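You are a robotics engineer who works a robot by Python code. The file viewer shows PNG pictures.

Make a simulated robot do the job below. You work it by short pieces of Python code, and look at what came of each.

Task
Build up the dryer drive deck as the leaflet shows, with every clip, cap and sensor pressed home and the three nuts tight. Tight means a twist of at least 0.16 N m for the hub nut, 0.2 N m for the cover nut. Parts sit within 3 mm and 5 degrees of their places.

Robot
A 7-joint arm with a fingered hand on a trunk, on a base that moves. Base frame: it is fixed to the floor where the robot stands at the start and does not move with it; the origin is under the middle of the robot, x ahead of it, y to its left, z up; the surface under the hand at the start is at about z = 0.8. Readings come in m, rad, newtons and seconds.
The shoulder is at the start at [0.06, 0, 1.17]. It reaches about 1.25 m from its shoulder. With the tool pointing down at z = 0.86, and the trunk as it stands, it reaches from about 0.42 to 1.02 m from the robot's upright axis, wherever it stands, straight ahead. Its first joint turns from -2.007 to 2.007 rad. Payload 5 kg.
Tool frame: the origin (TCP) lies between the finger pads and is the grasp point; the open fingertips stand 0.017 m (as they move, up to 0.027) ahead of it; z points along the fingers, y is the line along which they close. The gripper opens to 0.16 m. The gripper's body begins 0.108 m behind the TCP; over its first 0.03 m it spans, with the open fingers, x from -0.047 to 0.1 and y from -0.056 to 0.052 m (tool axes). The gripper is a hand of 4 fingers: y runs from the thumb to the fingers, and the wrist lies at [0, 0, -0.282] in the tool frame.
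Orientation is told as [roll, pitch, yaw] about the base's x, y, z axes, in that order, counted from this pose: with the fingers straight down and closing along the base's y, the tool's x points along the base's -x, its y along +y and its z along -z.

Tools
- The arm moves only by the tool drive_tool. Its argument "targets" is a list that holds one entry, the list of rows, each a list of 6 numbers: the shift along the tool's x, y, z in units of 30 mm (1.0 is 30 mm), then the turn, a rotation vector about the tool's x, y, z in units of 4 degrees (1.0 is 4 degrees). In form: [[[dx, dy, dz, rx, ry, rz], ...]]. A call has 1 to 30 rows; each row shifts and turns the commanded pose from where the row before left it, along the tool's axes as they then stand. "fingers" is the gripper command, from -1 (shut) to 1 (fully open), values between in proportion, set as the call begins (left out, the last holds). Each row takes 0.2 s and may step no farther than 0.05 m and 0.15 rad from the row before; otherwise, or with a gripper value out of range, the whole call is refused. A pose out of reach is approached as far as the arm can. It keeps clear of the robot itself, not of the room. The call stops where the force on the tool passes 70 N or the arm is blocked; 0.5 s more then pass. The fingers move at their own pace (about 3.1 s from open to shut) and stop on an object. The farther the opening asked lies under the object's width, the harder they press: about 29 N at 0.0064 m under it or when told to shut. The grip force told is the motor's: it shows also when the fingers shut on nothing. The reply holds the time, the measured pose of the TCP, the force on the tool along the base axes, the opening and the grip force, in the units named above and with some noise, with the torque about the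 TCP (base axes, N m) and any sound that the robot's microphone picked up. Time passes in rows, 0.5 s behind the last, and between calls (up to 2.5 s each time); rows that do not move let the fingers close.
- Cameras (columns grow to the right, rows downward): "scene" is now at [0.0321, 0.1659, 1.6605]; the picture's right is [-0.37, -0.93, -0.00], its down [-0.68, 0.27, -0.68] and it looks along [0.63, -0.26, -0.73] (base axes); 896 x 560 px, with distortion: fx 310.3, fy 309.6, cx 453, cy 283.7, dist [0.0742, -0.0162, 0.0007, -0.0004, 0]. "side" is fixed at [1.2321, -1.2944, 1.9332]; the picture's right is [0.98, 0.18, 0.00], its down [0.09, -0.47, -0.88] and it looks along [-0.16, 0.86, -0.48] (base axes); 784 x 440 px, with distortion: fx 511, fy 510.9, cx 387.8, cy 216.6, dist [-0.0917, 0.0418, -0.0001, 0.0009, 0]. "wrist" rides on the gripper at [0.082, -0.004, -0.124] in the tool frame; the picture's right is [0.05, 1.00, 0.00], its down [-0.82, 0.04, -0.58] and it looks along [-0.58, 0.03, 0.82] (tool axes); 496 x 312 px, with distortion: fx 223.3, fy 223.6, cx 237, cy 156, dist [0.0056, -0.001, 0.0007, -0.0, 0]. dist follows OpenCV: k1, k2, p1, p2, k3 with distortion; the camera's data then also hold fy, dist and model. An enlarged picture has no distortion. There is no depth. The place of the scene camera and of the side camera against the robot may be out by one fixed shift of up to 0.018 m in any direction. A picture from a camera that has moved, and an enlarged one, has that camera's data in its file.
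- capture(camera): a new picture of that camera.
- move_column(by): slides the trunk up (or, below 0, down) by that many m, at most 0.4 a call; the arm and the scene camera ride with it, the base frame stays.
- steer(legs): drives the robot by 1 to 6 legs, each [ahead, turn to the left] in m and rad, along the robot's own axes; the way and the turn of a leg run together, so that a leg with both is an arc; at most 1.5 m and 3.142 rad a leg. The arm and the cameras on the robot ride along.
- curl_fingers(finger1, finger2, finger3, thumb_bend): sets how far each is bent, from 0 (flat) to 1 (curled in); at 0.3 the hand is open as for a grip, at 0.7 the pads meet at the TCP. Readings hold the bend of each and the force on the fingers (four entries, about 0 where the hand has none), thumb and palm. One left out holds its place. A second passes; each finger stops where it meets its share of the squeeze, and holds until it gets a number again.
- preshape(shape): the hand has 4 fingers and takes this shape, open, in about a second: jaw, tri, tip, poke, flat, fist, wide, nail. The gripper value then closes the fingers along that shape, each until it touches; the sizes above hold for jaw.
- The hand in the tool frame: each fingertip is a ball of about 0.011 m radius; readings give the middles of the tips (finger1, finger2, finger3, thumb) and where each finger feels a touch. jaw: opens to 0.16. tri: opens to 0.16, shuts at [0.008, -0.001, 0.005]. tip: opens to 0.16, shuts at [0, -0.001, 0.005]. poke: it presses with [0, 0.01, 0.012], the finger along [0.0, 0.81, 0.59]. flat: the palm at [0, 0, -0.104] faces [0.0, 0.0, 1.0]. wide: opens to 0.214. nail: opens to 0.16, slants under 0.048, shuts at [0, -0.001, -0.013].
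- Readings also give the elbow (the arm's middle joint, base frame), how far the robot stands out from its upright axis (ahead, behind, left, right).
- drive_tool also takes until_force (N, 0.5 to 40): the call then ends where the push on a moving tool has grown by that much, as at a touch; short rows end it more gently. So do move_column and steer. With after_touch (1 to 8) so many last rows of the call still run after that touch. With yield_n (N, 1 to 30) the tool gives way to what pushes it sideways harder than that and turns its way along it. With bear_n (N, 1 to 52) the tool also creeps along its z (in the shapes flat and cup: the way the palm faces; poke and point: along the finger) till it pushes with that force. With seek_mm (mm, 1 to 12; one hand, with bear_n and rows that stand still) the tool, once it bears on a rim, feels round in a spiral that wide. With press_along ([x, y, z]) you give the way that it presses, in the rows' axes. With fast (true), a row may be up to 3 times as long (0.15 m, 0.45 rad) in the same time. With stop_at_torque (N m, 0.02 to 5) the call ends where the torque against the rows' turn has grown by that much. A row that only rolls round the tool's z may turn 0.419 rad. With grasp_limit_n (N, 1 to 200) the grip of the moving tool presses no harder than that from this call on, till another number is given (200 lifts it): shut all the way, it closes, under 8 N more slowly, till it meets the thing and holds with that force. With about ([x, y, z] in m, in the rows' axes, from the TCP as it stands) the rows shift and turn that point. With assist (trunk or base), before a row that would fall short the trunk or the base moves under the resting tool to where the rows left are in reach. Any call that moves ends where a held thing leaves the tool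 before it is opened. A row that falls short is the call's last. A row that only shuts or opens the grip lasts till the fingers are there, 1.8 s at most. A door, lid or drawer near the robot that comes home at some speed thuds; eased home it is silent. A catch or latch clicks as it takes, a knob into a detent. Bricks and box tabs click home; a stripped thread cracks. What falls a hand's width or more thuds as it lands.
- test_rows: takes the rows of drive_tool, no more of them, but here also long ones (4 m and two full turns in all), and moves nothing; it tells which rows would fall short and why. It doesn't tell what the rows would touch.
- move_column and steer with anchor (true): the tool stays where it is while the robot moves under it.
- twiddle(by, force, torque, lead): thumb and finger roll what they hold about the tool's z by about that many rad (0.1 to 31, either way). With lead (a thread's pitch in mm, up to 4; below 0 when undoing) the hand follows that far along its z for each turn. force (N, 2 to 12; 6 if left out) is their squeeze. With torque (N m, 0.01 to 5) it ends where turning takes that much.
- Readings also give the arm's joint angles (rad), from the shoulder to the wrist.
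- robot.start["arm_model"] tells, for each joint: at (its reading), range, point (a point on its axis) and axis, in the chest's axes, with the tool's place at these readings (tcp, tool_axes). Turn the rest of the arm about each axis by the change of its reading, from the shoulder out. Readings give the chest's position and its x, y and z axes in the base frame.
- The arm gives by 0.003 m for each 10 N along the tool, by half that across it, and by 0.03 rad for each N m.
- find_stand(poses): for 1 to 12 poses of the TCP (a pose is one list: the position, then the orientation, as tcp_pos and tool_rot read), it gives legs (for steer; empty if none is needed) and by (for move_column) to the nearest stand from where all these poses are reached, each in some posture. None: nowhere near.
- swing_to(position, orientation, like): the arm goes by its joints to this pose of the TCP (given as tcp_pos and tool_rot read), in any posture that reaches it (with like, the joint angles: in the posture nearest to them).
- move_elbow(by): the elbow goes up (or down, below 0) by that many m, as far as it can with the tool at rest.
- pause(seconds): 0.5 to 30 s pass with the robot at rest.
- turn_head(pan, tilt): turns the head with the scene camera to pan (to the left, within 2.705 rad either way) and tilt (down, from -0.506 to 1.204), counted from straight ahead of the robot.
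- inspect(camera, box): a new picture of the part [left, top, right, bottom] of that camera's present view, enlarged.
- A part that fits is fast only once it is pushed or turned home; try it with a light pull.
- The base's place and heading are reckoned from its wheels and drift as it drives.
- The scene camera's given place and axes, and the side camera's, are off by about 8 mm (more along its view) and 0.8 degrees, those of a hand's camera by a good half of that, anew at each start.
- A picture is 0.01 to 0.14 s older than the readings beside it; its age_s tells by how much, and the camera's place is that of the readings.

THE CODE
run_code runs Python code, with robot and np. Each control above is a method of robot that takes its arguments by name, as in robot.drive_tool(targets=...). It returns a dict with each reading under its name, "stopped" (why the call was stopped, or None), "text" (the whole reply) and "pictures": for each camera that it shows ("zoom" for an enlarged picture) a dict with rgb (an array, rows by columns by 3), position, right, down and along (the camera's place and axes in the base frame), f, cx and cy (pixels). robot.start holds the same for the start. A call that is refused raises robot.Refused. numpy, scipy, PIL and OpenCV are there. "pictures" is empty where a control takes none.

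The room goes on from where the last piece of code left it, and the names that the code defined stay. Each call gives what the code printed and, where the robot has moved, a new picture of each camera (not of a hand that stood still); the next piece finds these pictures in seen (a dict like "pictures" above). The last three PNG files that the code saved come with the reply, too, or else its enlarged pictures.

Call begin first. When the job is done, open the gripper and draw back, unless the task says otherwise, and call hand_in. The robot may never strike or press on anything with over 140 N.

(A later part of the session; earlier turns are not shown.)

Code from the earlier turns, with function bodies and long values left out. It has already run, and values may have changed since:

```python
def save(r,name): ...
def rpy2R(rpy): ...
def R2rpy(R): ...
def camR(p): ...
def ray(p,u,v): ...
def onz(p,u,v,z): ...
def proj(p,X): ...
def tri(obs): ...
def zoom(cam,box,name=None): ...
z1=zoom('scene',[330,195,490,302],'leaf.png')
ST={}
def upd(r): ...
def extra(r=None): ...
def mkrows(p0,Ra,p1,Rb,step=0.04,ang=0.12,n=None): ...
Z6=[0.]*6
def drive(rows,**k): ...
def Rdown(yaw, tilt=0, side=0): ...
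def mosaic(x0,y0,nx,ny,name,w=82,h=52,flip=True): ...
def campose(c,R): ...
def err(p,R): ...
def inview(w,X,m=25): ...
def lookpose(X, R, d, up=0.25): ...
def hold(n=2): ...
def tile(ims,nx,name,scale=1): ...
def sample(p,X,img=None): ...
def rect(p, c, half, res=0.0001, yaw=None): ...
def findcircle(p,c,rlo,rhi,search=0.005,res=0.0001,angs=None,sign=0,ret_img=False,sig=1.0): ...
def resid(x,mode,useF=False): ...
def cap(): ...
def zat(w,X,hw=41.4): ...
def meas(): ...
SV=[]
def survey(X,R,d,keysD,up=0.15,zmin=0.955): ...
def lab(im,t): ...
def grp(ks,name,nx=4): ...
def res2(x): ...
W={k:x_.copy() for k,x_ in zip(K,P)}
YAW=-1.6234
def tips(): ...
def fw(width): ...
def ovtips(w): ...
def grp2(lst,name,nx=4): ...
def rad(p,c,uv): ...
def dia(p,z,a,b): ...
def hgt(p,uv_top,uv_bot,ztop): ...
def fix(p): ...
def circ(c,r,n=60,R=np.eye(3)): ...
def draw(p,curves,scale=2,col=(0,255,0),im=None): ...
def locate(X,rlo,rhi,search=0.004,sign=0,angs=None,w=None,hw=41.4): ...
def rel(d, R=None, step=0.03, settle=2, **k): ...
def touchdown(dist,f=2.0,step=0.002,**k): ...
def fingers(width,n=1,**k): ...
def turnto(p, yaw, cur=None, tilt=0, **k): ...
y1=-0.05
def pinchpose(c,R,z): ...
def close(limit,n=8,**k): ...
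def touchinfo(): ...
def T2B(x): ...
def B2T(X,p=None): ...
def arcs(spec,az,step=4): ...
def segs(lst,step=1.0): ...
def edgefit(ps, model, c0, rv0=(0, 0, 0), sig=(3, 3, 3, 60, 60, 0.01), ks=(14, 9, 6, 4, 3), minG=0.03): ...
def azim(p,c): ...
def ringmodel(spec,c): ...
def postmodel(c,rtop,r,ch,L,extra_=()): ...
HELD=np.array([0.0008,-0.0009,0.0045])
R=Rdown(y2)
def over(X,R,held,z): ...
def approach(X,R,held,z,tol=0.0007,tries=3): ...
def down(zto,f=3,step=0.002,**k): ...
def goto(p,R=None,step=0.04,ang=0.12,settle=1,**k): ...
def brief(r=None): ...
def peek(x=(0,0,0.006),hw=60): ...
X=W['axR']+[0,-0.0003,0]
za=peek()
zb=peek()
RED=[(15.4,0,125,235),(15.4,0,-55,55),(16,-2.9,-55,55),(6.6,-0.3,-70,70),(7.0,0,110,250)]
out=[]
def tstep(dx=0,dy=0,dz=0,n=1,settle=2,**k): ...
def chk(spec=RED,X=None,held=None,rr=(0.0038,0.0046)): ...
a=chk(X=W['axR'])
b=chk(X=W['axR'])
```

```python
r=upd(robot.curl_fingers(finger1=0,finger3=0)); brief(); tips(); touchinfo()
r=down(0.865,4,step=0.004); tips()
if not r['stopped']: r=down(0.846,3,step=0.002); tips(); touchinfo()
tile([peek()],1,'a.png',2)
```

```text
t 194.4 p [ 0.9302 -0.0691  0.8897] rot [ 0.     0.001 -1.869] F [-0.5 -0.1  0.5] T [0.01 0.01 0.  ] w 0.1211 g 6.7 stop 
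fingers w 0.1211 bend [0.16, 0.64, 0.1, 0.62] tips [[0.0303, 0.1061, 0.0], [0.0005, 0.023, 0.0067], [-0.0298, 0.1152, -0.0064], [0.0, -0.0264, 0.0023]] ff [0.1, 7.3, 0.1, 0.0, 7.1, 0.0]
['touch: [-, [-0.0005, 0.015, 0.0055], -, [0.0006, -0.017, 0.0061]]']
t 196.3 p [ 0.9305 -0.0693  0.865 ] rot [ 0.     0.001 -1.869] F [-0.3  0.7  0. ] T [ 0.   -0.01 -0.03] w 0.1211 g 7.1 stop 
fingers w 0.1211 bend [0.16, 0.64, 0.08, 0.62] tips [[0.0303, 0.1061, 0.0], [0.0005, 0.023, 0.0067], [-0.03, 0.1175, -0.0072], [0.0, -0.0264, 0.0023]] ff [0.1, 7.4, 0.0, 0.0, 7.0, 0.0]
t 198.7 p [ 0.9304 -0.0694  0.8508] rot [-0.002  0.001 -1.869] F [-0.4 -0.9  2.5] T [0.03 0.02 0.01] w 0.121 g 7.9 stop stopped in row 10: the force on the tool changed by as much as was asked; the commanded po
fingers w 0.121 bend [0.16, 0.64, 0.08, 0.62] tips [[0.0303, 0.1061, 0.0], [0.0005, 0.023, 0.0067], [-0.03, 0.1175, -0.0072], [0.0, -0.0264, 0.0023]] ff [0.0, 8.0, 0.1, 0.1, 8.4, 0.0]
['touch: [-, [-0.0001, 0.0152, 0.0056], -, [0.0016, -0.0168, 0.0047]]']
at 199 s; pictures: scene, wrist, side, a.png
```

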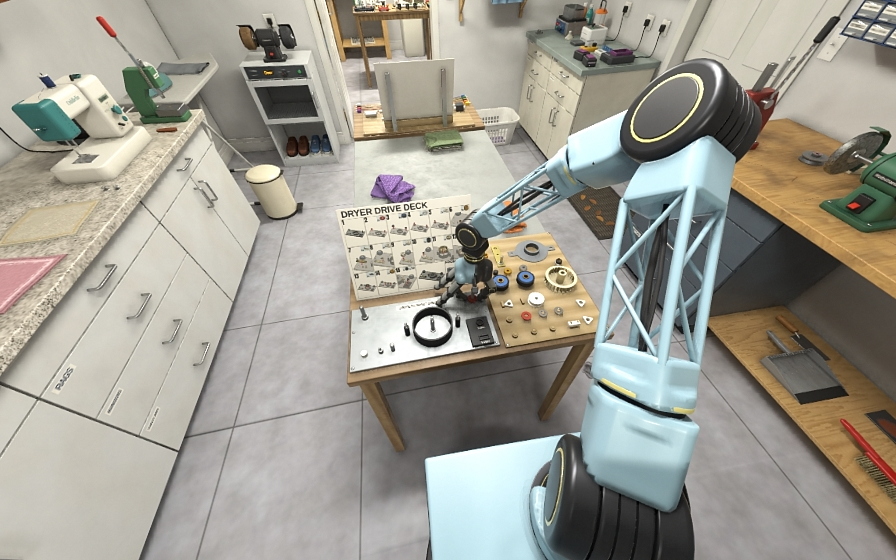

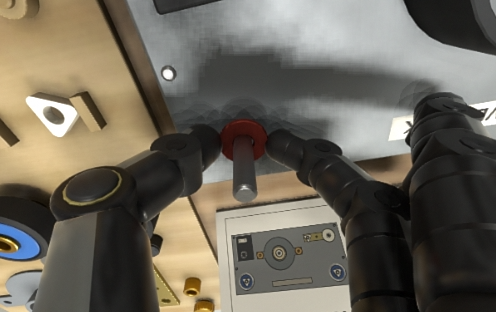

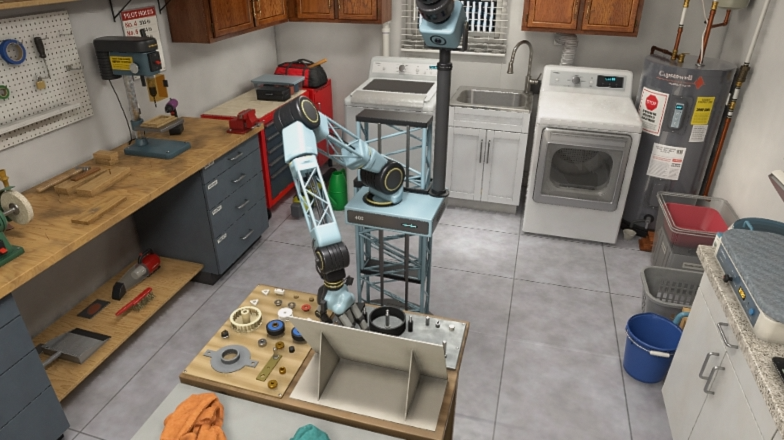

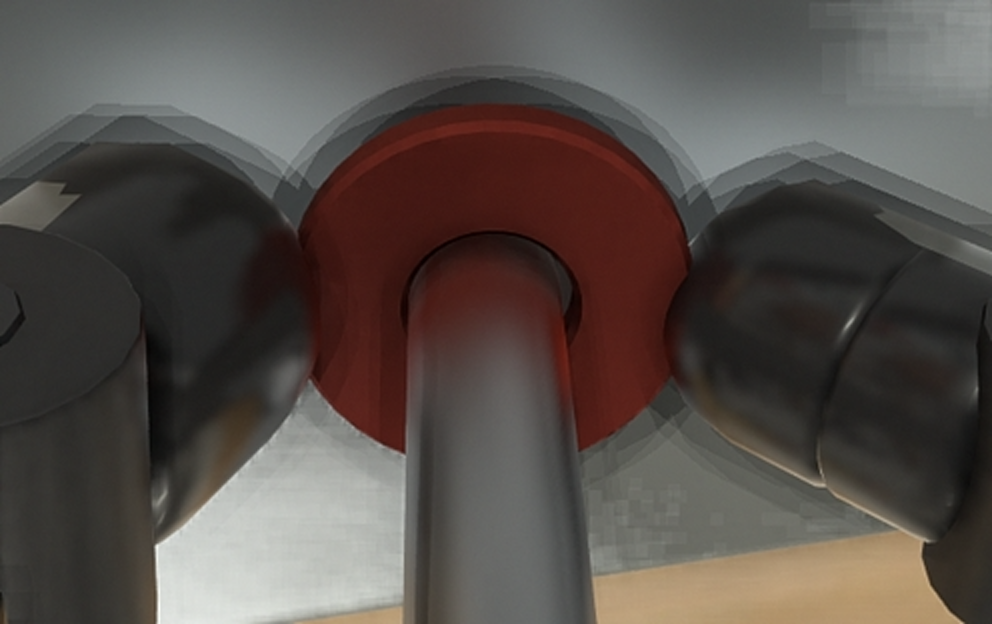

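```python
r=fingers(0.044,4); brief(); tips()
rel([0,0,0.09],step=0.015,until_force=6); brief()
w=cap(); a=zat(w,W['axR']-[0,0,0.04],45)
R=Rdown(y1); turnto(pinchpose(W['red2'],R,0.94),y1)
goto(pinchpose(W['red2'],R,0.885),R,settle=3); tips()
c,z,im=locate(W['red2'],.0062,.0072,sign=1); tile([draw(a,[]),im],2,'a.png')
```

```text
t 200.8 p [ 0.9304 -0.0699  0.8507] rot [ 0.     0.001 -1.869] F [0.3 0.8 1.1] T [-0.03 -0.02  0.  ] w 0.0418 g 0.1 stop 
tip w 0.0418 bend [0.03, 0.6, 0.03, 0.59] tips [[0.0306, 0.1227, -0.0137], [0.0002, 0.0312, 0.0059], [-0.0306, 0.1234, -0.0142], [0.0002, -0.033, 0.0041]] ff [0.1, 1.0, 0.0, 0.0, 0.0, 0.0]
t 204.9 p [ 0.9307 -0.0693  0.9426] rot [ 0.     0.001 -1.869] F [-0.1 -0.2 -0.1] T [ 0.04 -0.02 -0.01] w 0.0433 g 0.2 stop 
tip w 0.0426 bend [0.01, 0.59, 0.02, 0.59] tips [[0.0296, 0.1248, -0.0156], [-0.0001, 0.0316, 0.0079], [-0.03, 0.124, -0.0139], [0.0006, -0.0347, 0.005]] ff [0.1, 0.0, 0.0, 0.1, 0.1, 0.1]
loc [0.783  0.0385 0.841 ] d [0.3 0.5 0. ] r 6.48 s 0.94
at 210 s; pictures: scene, wrist, side, a.png
```

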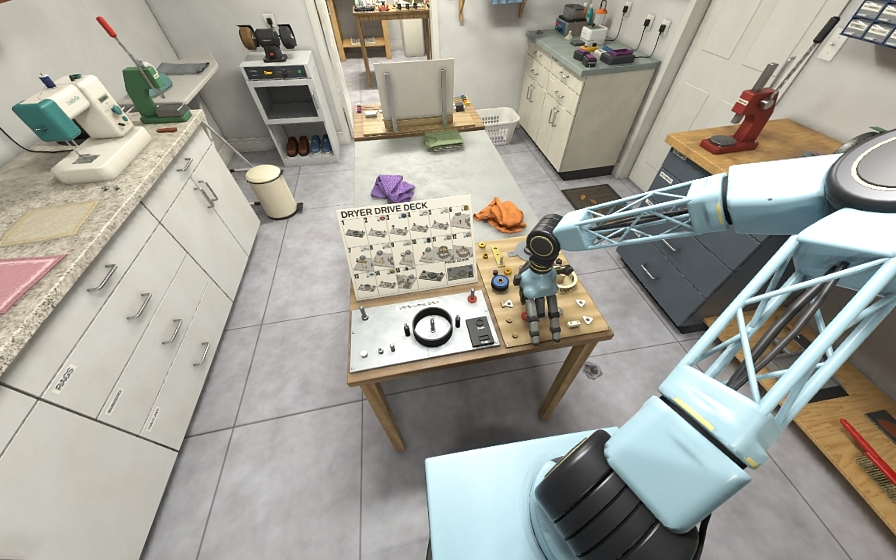

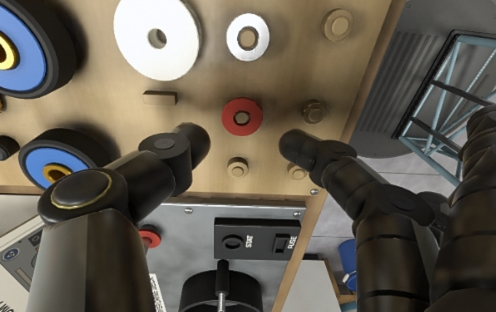

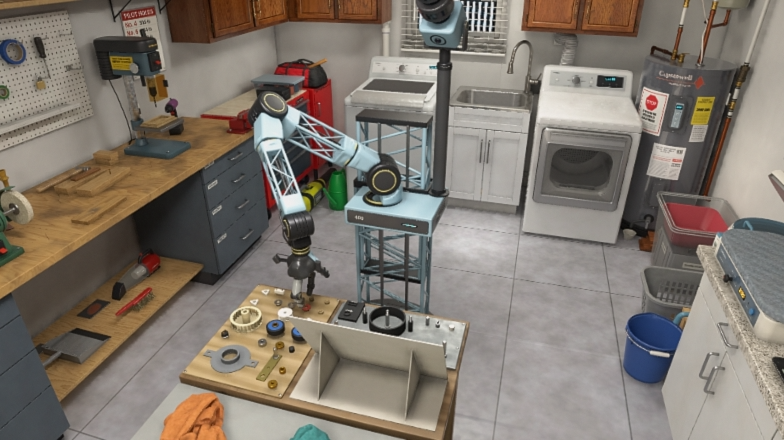

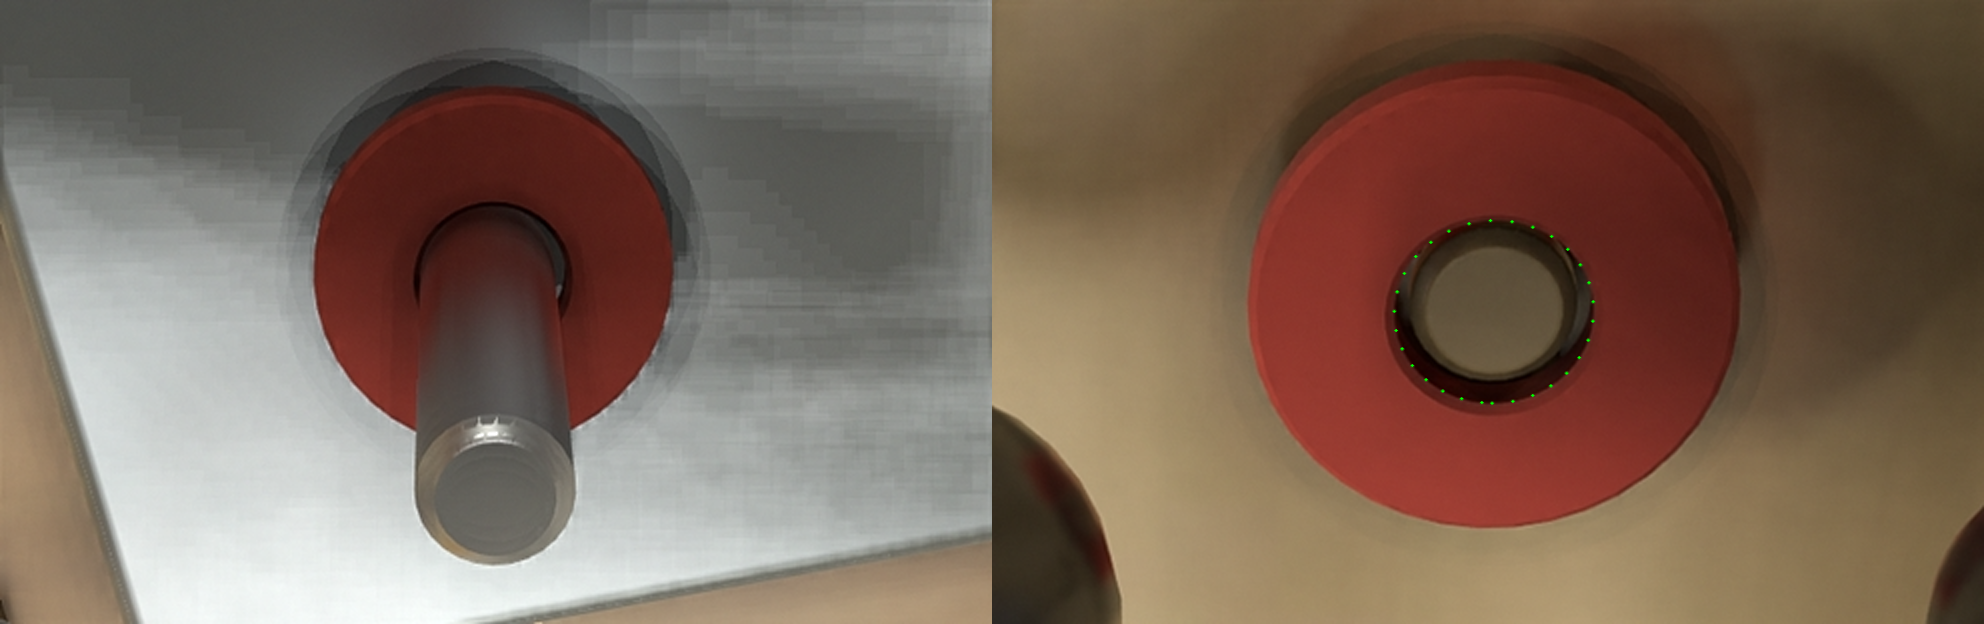

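```python
def lower_to(X,R,zhover,zend,f=2.0):
    goto(pinchpose(X,R,zhover),R,step=0.01,settle=3,until_force=4)
    if ST['r']['stopped']: brief(); raise Exception('early touch')
    e=pinchpose(X,R,zhover)-ST['p']
    if np.linalg.norm(e[:2])>0.0008: rel([e[0]*.7,e[1]*.7,0])
    r=down(zend,f,step=0.0015); touchinfo(); print('err',np.round((ST['p']-pinchpose(X,R,0))[:2]*1e3,1)); return r
lower_to(W['red2'],R,0.856,0.842)
r=drive([Z6]*8,fingers=fw(0.026),grasp_limit_n=12); brief(); tips(); touchinfo()
rel([0,0,0.02],step=0.004); brief(); tips()
a=chk()
rel([0,0,0.085]); y2=YAW; R=Rdown(y2)
turnto(over(W['axL'],R,HELD,0.955),y2); approach(W['axL'],R,HELD,0.904)
b=chk(X=W['axL']); tile([a,b],2,'a.png')
```

```text
t 214.8 p [0.7829 0.0399 0.8471] rot [-0.003 -0.002 -0.052] F [-0.1  0.4  0.5] T [ 0.04  0.02 -0.01] w 0.0429 g 0.1 stop stopped in row 9: the force on the tool changed by as much as was asked; the commanded pos
['touch: [-, [0.0015, 0.0311, 0.0193], -, -]']
err [0.2 0.9]
t 217.1 p [0.7828 0.0399 0.8472] rot [-0.004 -0.002 -0.052] F [-0.2 -0.2  0.2] T [ 0.01 -0.01 -0.01] w 0.029 g 12.0 stop 
tip w 0.029 bend [0.26, 0.64, 0.26, 0.63] tips [[0.03, 0.0962, 0.0039], [0.0, 0.0235, 0.0059], [-0.0306, 0.0946, 0.005], [0.0004, -0.0265, 0.0042]] ff [0.0, 9.5, 0.0, 0.1, 9.9, 0.1]
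['touch: [-, [-0.0004, 0.0156, 0.0052], -, [-0.0002, -0.0169, 0.0059]]']
t 218.8 p [0.7811 0.0402 0.8655] rot [-0.004 -0.002 -0.052] F [ 0.  -0.2  0.5] T [-0.01  0.01  0.  ] w 0.0288 g 11.8 stop 
tip w 0.0288 bend [0.26, 0.64, 0.26, 0.63] tips [[0.0301, 0.0943, 0.004], [0.0, 0.0235, 0.0059], [-0.0306, 0.0946, 0.005], [0.0004, -0.0265, 0.0042]] ff [0.1, 9.7, 0.0, 0.0, 9.2, 0.1]
fit c [0.7806 0.0394 0.8615] d [-0.07  0.42  0.57] rot deg [ 2.87  0.42 -0.  ] inl 0.96
  part [ 0.8943 -0.4869  3.9334] normal [-0.0112 -0.053  -0.9985]
STOPPED stopped in row 17: the held thing left the tool; the commanded pose is now the measured one
approach err mm [ 0.   0.3 -1. ]
fit c [ 1.2793 -0.0869  0.895 ] d [ 0.25 -0.95 -3.94] rot deg [-20.48   5.8    0.  ] inl 0.59
  part [-0.152  -0.5975  8.4344] normal [ 0.3564  0.0806 -0.9309]
  post [ 1.2794 -0.0852  0.8923] [ 1.4905 -0.6212 11.1921] 4.42
at 228 s; pictures: scene, wrist, side, a.png
```

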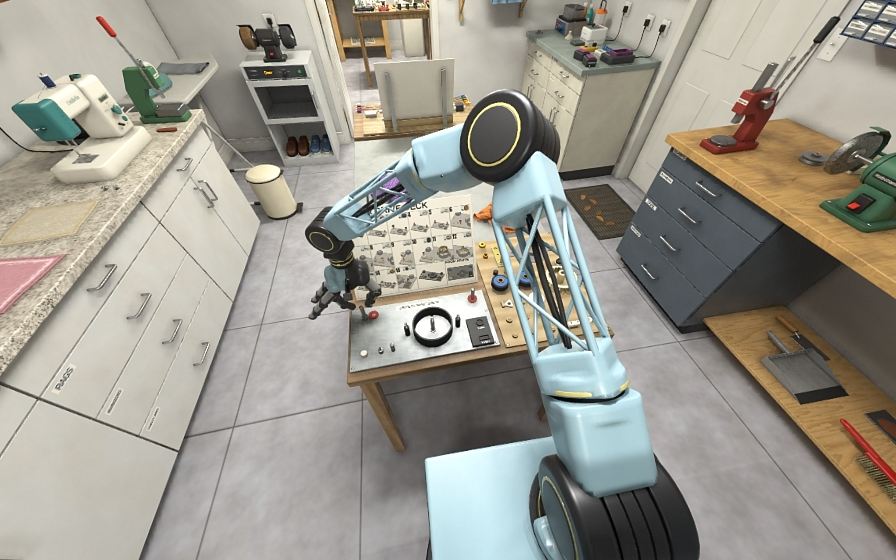

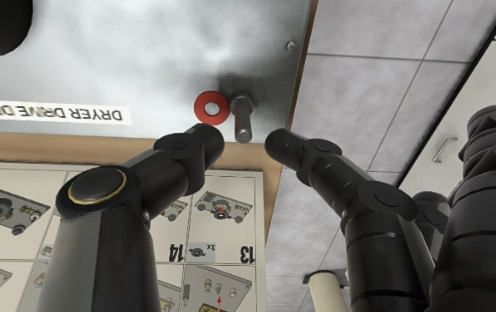

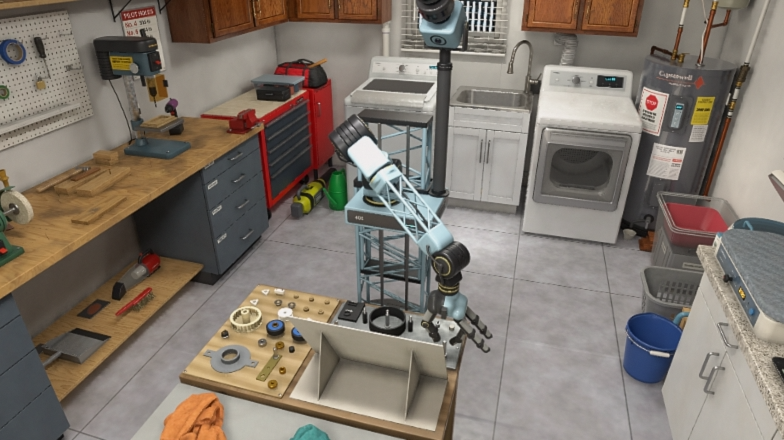

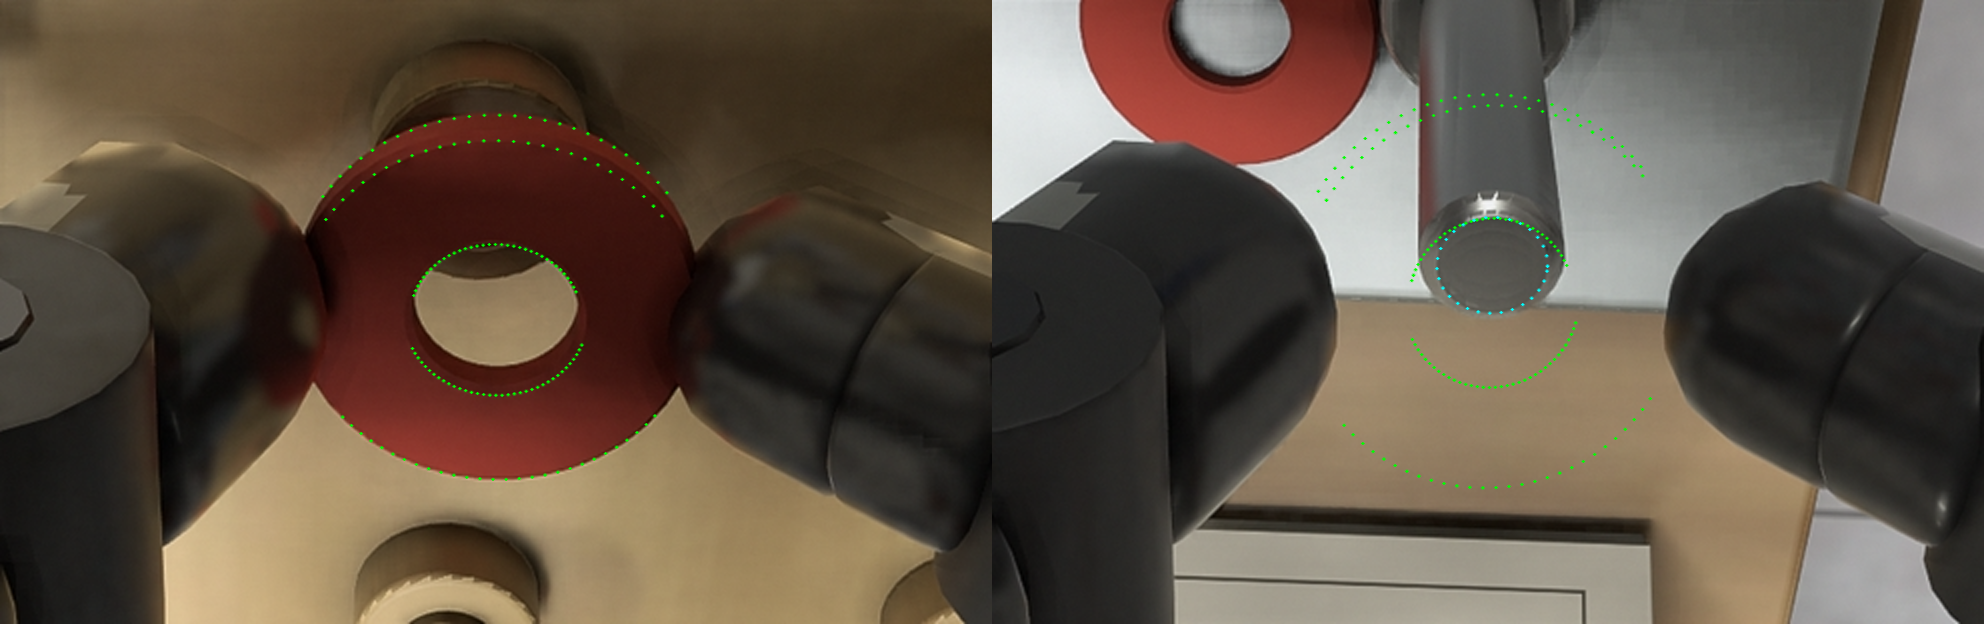

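```python
tips(); rel([0,0,0.04])
w=cap(); g=onz(w,*proj(w,[1.252,-0.084,0.836])[0],0.836)
z=zat(w,g,45); c,r_,s_=findcircle(z,g,.0150,.0162,0.006); print(c,r_)
c,Rp,ims=edgefit(z,ringmodel(RED,c),c,sig=(3,3,3,30,30,.01)); W['red2']=c
sc=robot.capture(camera='scene')['pictures']['scene']; sd=robot.capture(camera='side')['pictures']['side']
print('leaf TL',tri([(z1,61,83),(sd,444,345)]),'TR',tri([(z1,763,0),(sd,289,318)]))
print('leaf BL',onz(z1,167,556,0.824),'BR',onz(z1,802,463,0.824), onz(SV[0][1]['axR'],191,203,0.826), onz(w,264,170,0.826))
print('ring',[np.linalg.norm((onz(SV[1][1]['studR'],u,v,0.872)-W['shaft'])[:2]) for u,v in [(412,142),(428,142)]])
print('ring top',hgt(SV[1][1]['studR'],(330,142),(330,142),.89))
for zz in (0.868,0.870,0.872,0.874,0.876): print(zz,[round(1e3*np.linalg.norm((onz(SV[i][1][k],u,v,zz)-W['shaft'])[:2]),1) for i,k,u,v in [(1,'studR',428,142),(4,'shaft',300,259),(5,'studL',181,164),(2,'studL',60,141)]])
tile(ims,1,'a.png')
```

```text
tip w 0.0253 bend [0.01, 0.64, 0.01, 0.63] tips [[0.0306, 0.1248, -0.0148], [0.0, 0.0235, 0.0059], [-0.0298, 0.1242, -0.0138], [0.0, -0.0249, 0.004]] ff [0.0, 0.1, 0.0, 0.1, 0.0, 0.1]
[ 1.2521 -0.0897  0.836 ] 0.015955
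fit c [ 1.2522 -0.0881  0.8379] d [0.11 1.62 1.94] rot deg [-28.69   8.09   0.  ] inl 0.6
leaf TL [ 1.2424 -0.3387  1.0577] TR [ 0.8264 -0.3385  1.0616]
leaf BL [ 1.2841 -0.1609  0.824 ] BR [ 0.872  -0.1409  0.824 ] [ 0.8867 -0.1417  0.826 ] [ 1.3109 -0.1971  0.826 ]
ring [np.float64(0.05920040739773681), np.float64(0.056340124753302336)]
ring top 0.8900000000000001
0.868 [np.float64(55.3), np.float64(61.7), np.float64(55.1), np.float64(61.6)]
0.87 [np.float64(55.8), np.float64(59.0), np.float64(55.5), np.float64(59.3)]
0.872 [np.float64(56.3), np.float64(56.2), np.float64(56.0), np.float64(56.9)]
0.874 [np.float64(56.8), np.float64(53.5), np.float64(56.4), np.float64(54.6)]
0.876 [np.float64(57.3), np.float64(50.8), np.float64(56.8), np.float64(52.2)]
at 229 s; pictures: scene, wrist, side, a.png
```

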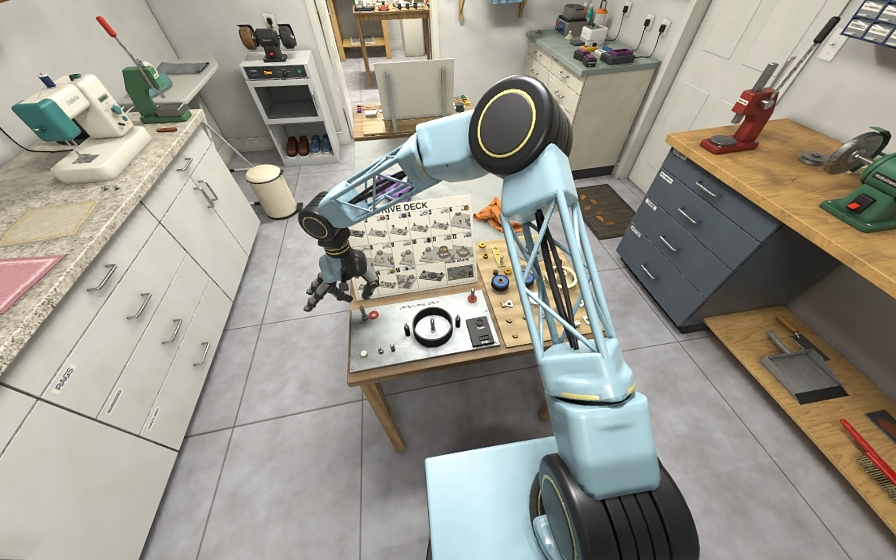

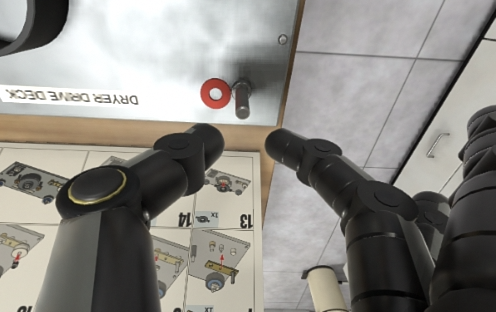

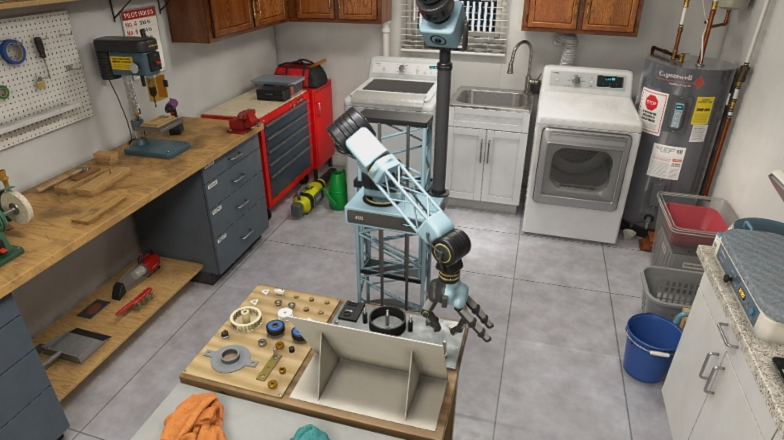

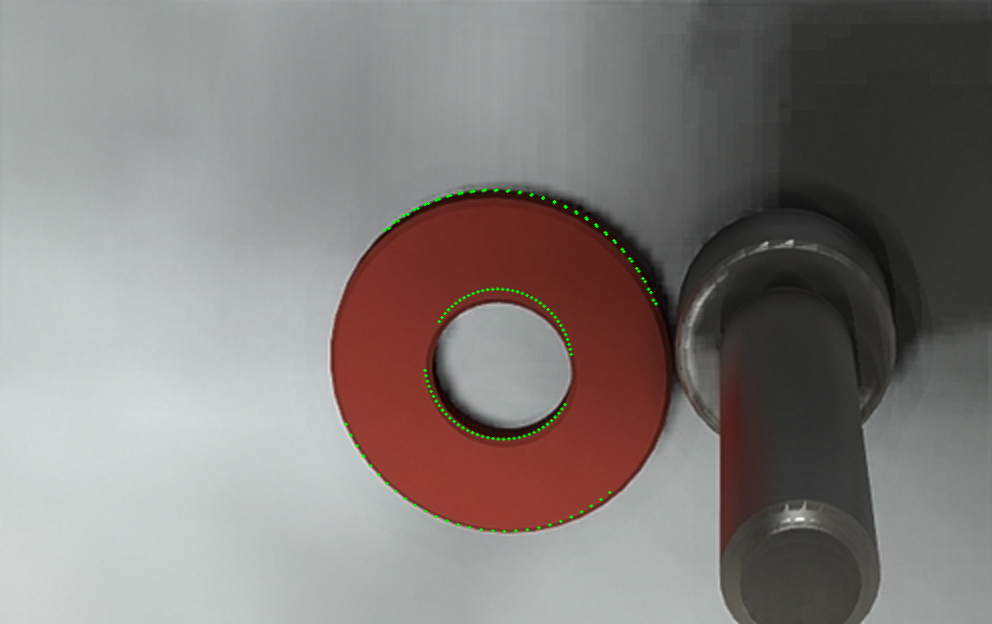

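```python
W['red2']=np.array([1.2521,-0.0897,0.836])
OB={}
def cyl(n,c,r,zt): OB[n]=('c',np.array(c[:2],float),r,zt)
def box(n,c,hx,hy,zt,yaw=-0.0526): OB[n]=('b',np.array(c[:2],float),(hx,hy,yaw),zt)
for k in('axR','axL'): cyl(k,W[k],.006,.8925); cyl(k+'c',W[k],.010,.842)
cyl('redR',W['axR'],.016,.846)
cyl('shaft',W['shaft'],.006,.900); OB['ring']=('r',W['shaft'][:2],(.056,.060),.872)
for k in('studR','studL'): cyl(k,W[k],.004,.894); cyl(k+'b',W[k],.008,.873)
cyl('piv',W['piv'],.006,.8645); cyl('pin',W['pin'],.003,.8575); cyl('pinb',W['pin'],.0075,.846); cyl('pad',W['pad'],.010,.846)
box('block',[0.938,0.057],.033,.048,.845); cyl('statS',W['stat'],.014,.850); box('fuseS',[0.9378,0.0851],.016,.008,.850)
for k,r_ in dict(st1=.014,st2=.014,pul=.025,rol1=.029,rol2=.029,nut1=.0135,nut2=.0135,nutH=.0135,cap=.009,bush=.010,clipA=.017,clipB=.017,clipC=.017).items(): cyl(k,W[k],r_,W[k][2])
cyl('statP',W['statP'],.013,.855); box('fuseP',W['fuseP'],.018,.008,.853); cyl('wheel',W['wheel'],.052,.862); cyl('wheelHub',W['wheel'],.013,.877)
cyl('coverRing',W['cover'],.029,.847); cyl('coverPl',W['cover'],.061,.8325); box('coverE',W['cover'],.09,.013,.8325); cyl('armAx',W['armAx'],.005,.871); box('armPl',W['armS'],.014,.062,.834,-0.08)
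for i,k in enumerate(('red1','st1','st2')): cyl('ped%d'%i,W[k],.009,.841)
cyl('ped3',[.7827,.038],.009,.841)
w0=SV[11][0]
for i,uv in enumerate([(1674-1488,17),(1726-1488,19),(1778-1488,21)]): c=onz(w0,*uv,.84); cyl('pedc%d'%i,c,.009,.841); print(c)
zA=SV[11][1]['clipA']; c=onz(zA,345,179,.837); box('blkA',c,.004,.012,.837); print('blkA',c); c=onz(w0,1719-1488,126,.837); box('blkB',c,.004,.012,.837); print('blkB',c)
LB0=np.array([0.880,-0.141,0.824]); LU=np.array([np.cos(-.0526),np.sin(-.0526),0]); LV=np.array([-0.0526*0.17,-0.17,0.237]); LH=np.linalg.norm(LV); LV=LV/LH
def sdist(P,skip=()):
    res={}
    for n,(t,c,g,zt) in OB.items():
        if n in skip: continue
        d=P[:,:2]-c
        if t=='c': h=np.linalg.norm(d,axis=1)-g
        elif t=='r': rr=np.linalg.norm(d,axis=1); h=np.maximum(rr-g[1],g[0]-rr)
        else:
            cs,sn=np.cos(g[2]),np.sin(g[2]); q=np.abs(np.stack([d[:,0]*cs+d[:,1]*sn,-d[:,0]*sn+d[:,1]*cs],1))-g[:2]; h=np.linalg.norm(np.maximum(q,0),axis=1)+np.minimum(q.max(1),0)
        v=P[:,2]-zt; res[n]=np.hypot(np.maximum(h,0),np.maximum(v,0))+np.minimum(np.maximum(h,v),0)
    d=P-LB0; a=np.clip(d@LU,0,0.425); b=np.clip(d@LV,0,LH); res['leaf']=np.linalg.norm(d-a[:,None]*LU-b[:,None]*LV,axis=1)-0.002
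    h=np.maximum(np.abs(d@LU-0.2125)-0.2125,np.abs(d[:,1]+0.10)-0.10); res['leafbase']=np.hypot(np.maximum(h,0),np.maximum(P[:,2]-0.828,0))
    return res
def handpts(shape,width,sag=0.0):
    h=width/2; ch=[]
    if shape=='nail':
        ch+=[([(0,h+.011,-.012),(0,h+.034,-.021),(0,h*.7+.052,-.055),(0,.035,-.11)],[.011,.013,.014,.015]),([(0,-h-.013,-.013),(0,-h-.037,-.024),(0,-h*.7-.062,-.06),(0,-.04,-.11)],[.013,.015,.016,.016])]
    else:
        fx=(0,) if shape=='tip' else (-.03,0,.03)
        for x in fx: ch+=[([(x,h+.011,.006),(x,h*.9+.026,-.018),(x,h*.5+.050,-.055),(x,.035,-.11)],[.011,.013,.014,.015])]
        ch+=[([(0,-h-.013,.004),(0,-h*.9-.029,-.018),(0,-h*.5-.056,-.055),(0,-.04,-.11)],[.013,.015,.016,.016])]
    if shape!='jaw':
        ty,tz=0.124-0.029*sag,-0.014+0.019*sag
        for x in(-.03,.03): ch+=[([(x,ty,tz),(x,ty-.022+.004*sag,tz-.021),(x,.075-.008*sag,-.063+.005*sag),(x,.035,-.11)],[.011,.013,.014,.015])]
    ch+=[([(0.03,0,-.14),(.085,0,-.125)],[.04,.025])]
    P=[];Rr=[];I=[]
    for j,(pts,rs) in enumerate(ch):
        pts=np.array(pts)
        for a in range(len(pts)-1):
            for t in np.linspace(0,1,7): P.append(pts[a]*(1-t)+pts[a+1]*t); Rr.append(rs[a]*(1-t)+rs[a+1]*t); I.append(j)
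    return np.array(P),np.array(Rr),np.array(I)
def clear(p,R,shape,width,sag=0,skip=(),n=2,sweep=0.05):
    P,Rr,I=handpts(shape,width,sag); Pw=np.array(p)+P@R.T
    Pw=np.vstack([Pw+[0,0,dz] for dz in np.arange(0,sweep+1e-6,0.01)]); m=len(Pw)//len(P); Rr=np.tile(Rr,m); I=np.tile(I,m)
    res=sdist(Pw,skip); L=sorted([(round(float((d-Rr).min()*1e3),1),k,int(I[(d-Rr).argmin()])) for k,d in res.items()]); return L[:n]
def ydir(deg): return np.radians(deg)-np.pi/2   # yaw whose tool y points at deg in the base frame
def scan(X,z,shape,width,sag=0,skip=(),degs=range(-270,120,15),off=0.001):
    for d in degs:
        R=Rdown(ydir(d)); p=np.array(X,float)+R[:,1]*off; p[2]=z; print(d,clear(p,R,shape,width,sag,skip))
print('nail in place'); scan(W['red2'],0.832,'nail',0.042,degs=range(30,150,10))
print('drag'); scan(W['red2'],0.851,'tip',0.0,off=-0.011,degs=range(40,140,10))
for X in ([1.235,-0.09],[1.22,-0.09],[1.20,-0.09]):
    print('nail at',X); scan([*X,0],0.832,'nail',0.042,degs=list(range(-40,70,10))+[170,180,190])
```

```text
[0.7224 0.0953 0.84  ]
[0.78   0.0932 0.84  ]
[0.8385 0.0909 0.84  ]
blkA [ 0.8383 -0.0284  0.837 ]
blkB [ 0.77   -0.0251  0.837 ]
nail in place
30 [(-7.5, 'axLc', 0), (-4.2, 'axL', 0)]
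40 [(-3.2, 'axLc', 0), (0.5, 'axL', 0)]
50 [(1.4, 'axLc', 0), (5.2, 'axL', 0)]
60 [(-7.6, 'pad', 3), (6.0, 'axLc', 0)]
70 [(2.1, 'pad', 3), (9.7, 'pinb', 3)]
80 [(-7.3, 'pinb', 3), (-2.8, 'pin', 3)]
90 [(-8.0, 'pad', 2), (4.9, 'pinb', 3)]
100 [(3.4, 'pinb', 2), (6.6, 'piv', 3)]
110 [(-6.7, 'pinb', 2), (-2.2, 'pin', 2)]
120 [(-10.4, 'studLb', 3), (-6.4, 'studL', 3)]
130 [(3.7, 'ring', 3), (4.3, 'studLb', 3)]
140 [(0.5, 'studLb', 2), (2.3, 'axLc', 1)]
drag
40 [(-5.0, 'axL', 0), (5.2, 'axLc', 0)]
50 [(-1.0, 'axL', 0), (5.5, 'axLc', 0)]
60 [(2.3, 'axL', 0), (5.8, 'axLc', 0)]
70 [(5.0, 'axL', 0), (6.1, 'axLc', 0)]
80 [(6.3, 'axLc', 0), (7.4, 'axL', 0)]
90 [(6.3, 'axLc', 0), (9.1, 'axL', 0)]
100 [(6.3, 'axLc', 0), (9.9, 'axL', 0)]
110 [(6.3, 'axLc', 0), (9.6, 'studLb', 3)]
120 [(1.2, 'studLb', 3), (5.2, 'studL', 3)]
130 [(2.7, 'axLc', 1), (5.9, 'axL', 1)]
nail at [1.235, -0.09]
-40 [(-13.7, 'leaf', 2), (9.0, 'leafbase', 2)]
-30 [(4.6, 'axLc', 0), (4.7, 'leaf', 2)]
-20 [(-1.6, 'axLc', 0), (1.2, 'axL', 0)]
-10 [(-6.7, 'axLc', 0), (-6.2, 'axL', 0)]
0 [(-13.9, 'axL', 0), (-8.4, 'axLc', 0)]
10 [(-14.4, 'axL', 0), (-8.5, 'axLc', 0)]
20 [(-7.0, 'axLc', 0), (-6.7, 'axL', 0)]
30 [(-2.0, 'axLc', 0), (0.8, 'axL', 0)]
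40 [(4.2, 'axLc', 0), (7.8, 'axL', 0)]
50 [(1.4, 'pad', 3), (10.1, 'axLc', 0)]
60 [(0.4, 'pad', 3), (11.5, 'leafbase', 1)]
170 [(-8.1, 'axL', 1), (-7.7, 'axLc', 1)]
180 [(-15.8, 'axL', 1), (-9.6, 'axLc', 1)]
190 [(-16.3, 'axL', 1), (-9.6, 'axLc', 1)]
nail at [1.22, -0.09]
-40 [(-13.7, 'leaf', 2), (7.0, 'leafbase', 2)]
-30 [(-5.6, 'leaf', 2), (3.7, 'axL', 3)]
-20 [(0.6, 'axL', 3), (4.3, 'axLc', 0)]
-10 [(-4.9, 'axL', 0), (-1.9, 'axLc', 0)]
0 [(-15.1, 'axL', 0), (-4.2, 'axLc', 0)]
10 [(-13.0, 'axL', 0), (-4.1, 'axLc', 0)]
20 [(-2.8, 'axL', 0), (-0.9, 'axLc', 0)]
30 [(0.8, 'axL', 2), (5.9, 'axLc', 0)]
40 [(5.0, 'axL', 2), (13.7, 'axLc', 0)]
50 [(3.3, 'pad', 3), (12.0, 'axL', 2)]
60 [(4.0, 'pinb', 3), (8.5, 'pin', 3)]
170 [(-12.6, 'ring', 2), (-6.7, 'axL', 1)]
180 [(-16.9, 'axL', 1), (-4.4, 'axLc', 1)]
190 [(-14.8, 'axL', 1), (-4.1, 'axLc', 1)]
nail at [1.2, -0.09]
-40 [(-12.8, 'leaf', 2), (7.0, 'leafbase', 2)]
-30 [(-12.9, 'leaf', 2), (-3.5, 'axL', 3)]
-20 [(-12.0, 'axL', 3), (2.1, 'leaf', 2)]
-10 [(-7.2, 'axL', 3), (7.7, 'axLc', 0)]
0 [(-8.1, 'axL', 0), (4.2, 'axLc', 0)]
10 [(-5.6, 'axL', 0), (5.1, 'axLc', 0)]
20 [(-11.4, 'axL', 2), (10.1, 'axLc', 0)]
30 [(-10.7, 'axL', 2), (17.7, 'axLc', 0)]
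40 [(2.0, 'axL', 2), (14.5, 'pad', 3)]
50 [(10.9, 'pinb', 3), (13.5, 'leafbase', 1)]
60 [(-1.9, 'pinb', 3), (2.6, 'pin', 3)]
170 [(-13.9, 'ring', 2), (-4.2, 'axL', 1)]
180 [(-16.5, 'axL', 1), (1.1, 'ring', 2)]
190 [(-11.9, 'axL', 1), (4.5, 'axLc', 1)]
at 229 s; pictures: none, as the robot has not moved
```

```python
scan(W['red2'],0.832,'nail',0.042,degs=[70,72,74,96,98,100,102])
yn=ydir(99); R=Rdown(yn)
rel([0,0,0.02]); turnto(pinchpose(W['red2'],R,0.95),yn); print(ST['r']['joint angles'])
upd(robot.preshape(shape='nail')); fingers(0.043,6); tips()
goto(pinchpose(W['red2'],R,0.885),R,step=0.02,settle=3,until_force=3); brief()
c,z,im=locate(W['red2'],.0150,.0162); tile([im],1,'a.png')
```

```text
70 [(2.1, 'pad', 3), (9.7, 'pinb', 3)]
72 [(5.5, 'pinb', 3), (6.1, 'pad', 3)]
74 [(1.4, 'pinb', 3), (5.9, 'pin', 3)]
96 [(0.2, 'pad', 2), (3.0, 'piv', 3)]
98 [(4.1, 'pad', 2), (4.3, 'piv', 3)]
100 [(3.4, 'pinb', 2), (6.6, 'piv', 3)]
102 [(-0.5, 'pinb', 2), (4.0, 'pin', 2)]
[0.176, 1.035, 1.182, 1.695, -1.04, 1.175, -2.089]
nail w 0.041 bend [0.01, 0.64, 0.02, 0.5] tips [[0.0306, 0.1248, -0.0148], [-0.0004, 0.0315, -0.0113], [-0.0305, 0.1236, -0.0119], [0.0004, -0.0338, -0.0142]] ff [0.1, 0.1, 0.0, 0.0, 0.0, 0.0]
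t 241.4 p [ 1.2525 -0.0897  0.8853] rot [-0.009 -0.006  0.157] F [-0.7 -0.4  0.3] T [-0.01 -0.04  0.02] w 0.041 g 0.0 stop 
loc [ 1.2527 -0.09    0.836 ] d [ 0.6 -0.3  0. ] r 15.96 s 1.05
at 241 s; pictures: scene, wrist, side, a.png
```

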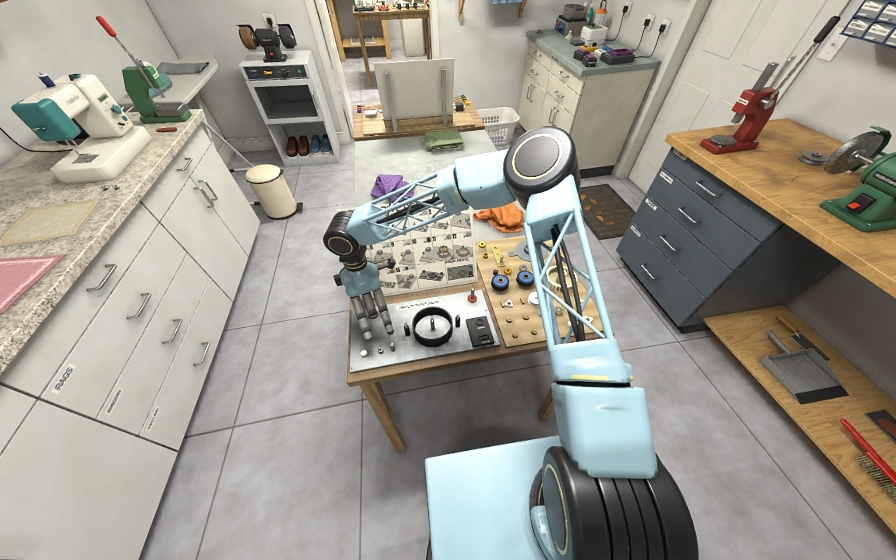

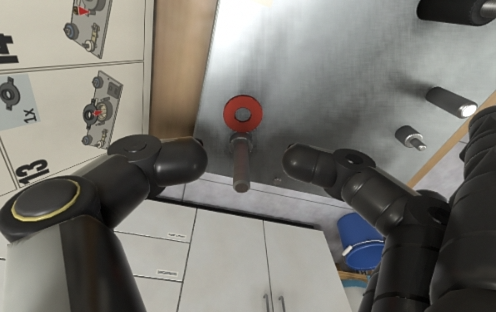

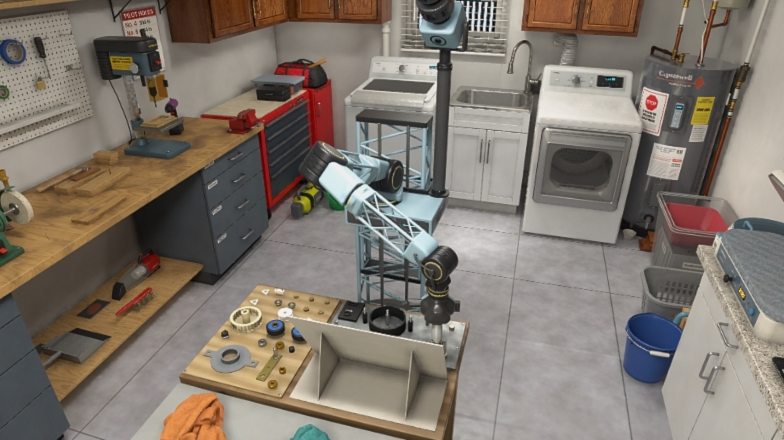

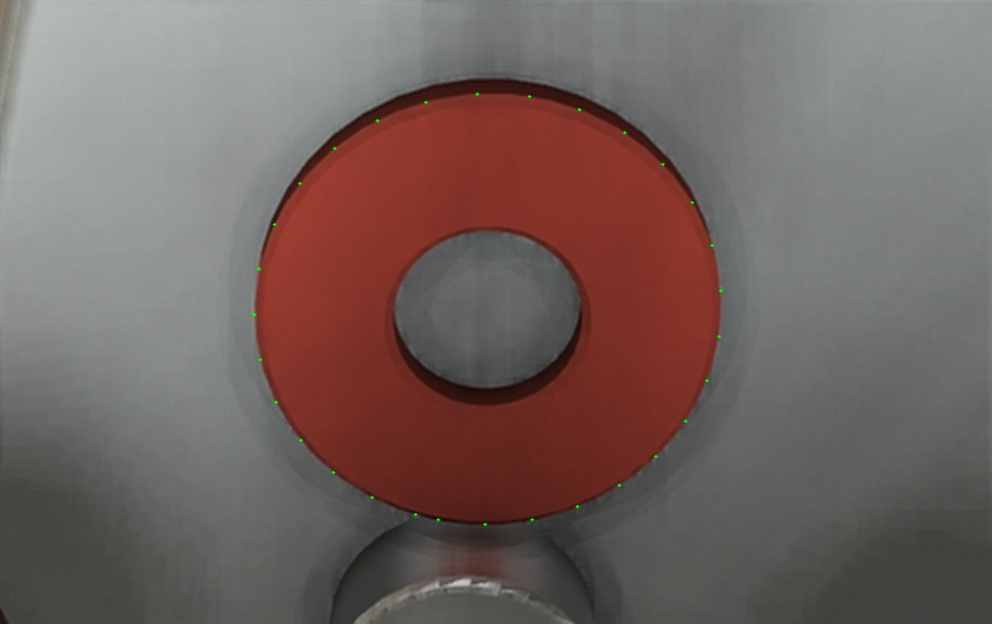

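```python
W['red2']=np.array([1.2524,-0.0899,0.836])
r=lower_to(W['red2'],R,0.842,0.826,f=2.5); tips()
z=peek((0,0,-0.002),70)
sd=robot.capture(camera='scene')['pictures']['scene']; u,v=proj(sd,ST['p']+[0,0.03,0.0])[0]; zz=zoom('scene',[u-45,v-28,u+45,v+28])
tile([draw(z,[]),zz],2,'a.png')
```

```text
t 247.2 p [ 1.2515 -0.0885  0.8308] rot [0.006 0.    0.157] F [0.1 0.3 1.2] T [0.04 0.02 0.01] w 0.0417 g 0.1 stop stopped in row 10: the force on the tool changed by as much as was asked; the commanded po
['touch: [-, [-0.0009, 0.0254, -0.0006], -, -]']
err [-0.7  0.4]
nail w 0.0417 bend [0.01, 0.64, 0.02, 0.5] tips [[0.0306, 0.1248, -0.0148], [-0.0003, 0.0308, -0.012], [-0.0305, 0.1236, -0.0119], [0.0004, -0.0338, -0.0142]] ff [0.1, 1.3, 0.1, 0.0, 0.1, 0.0]
at 247 s; pictures: scene, wrist, side, a.png
```

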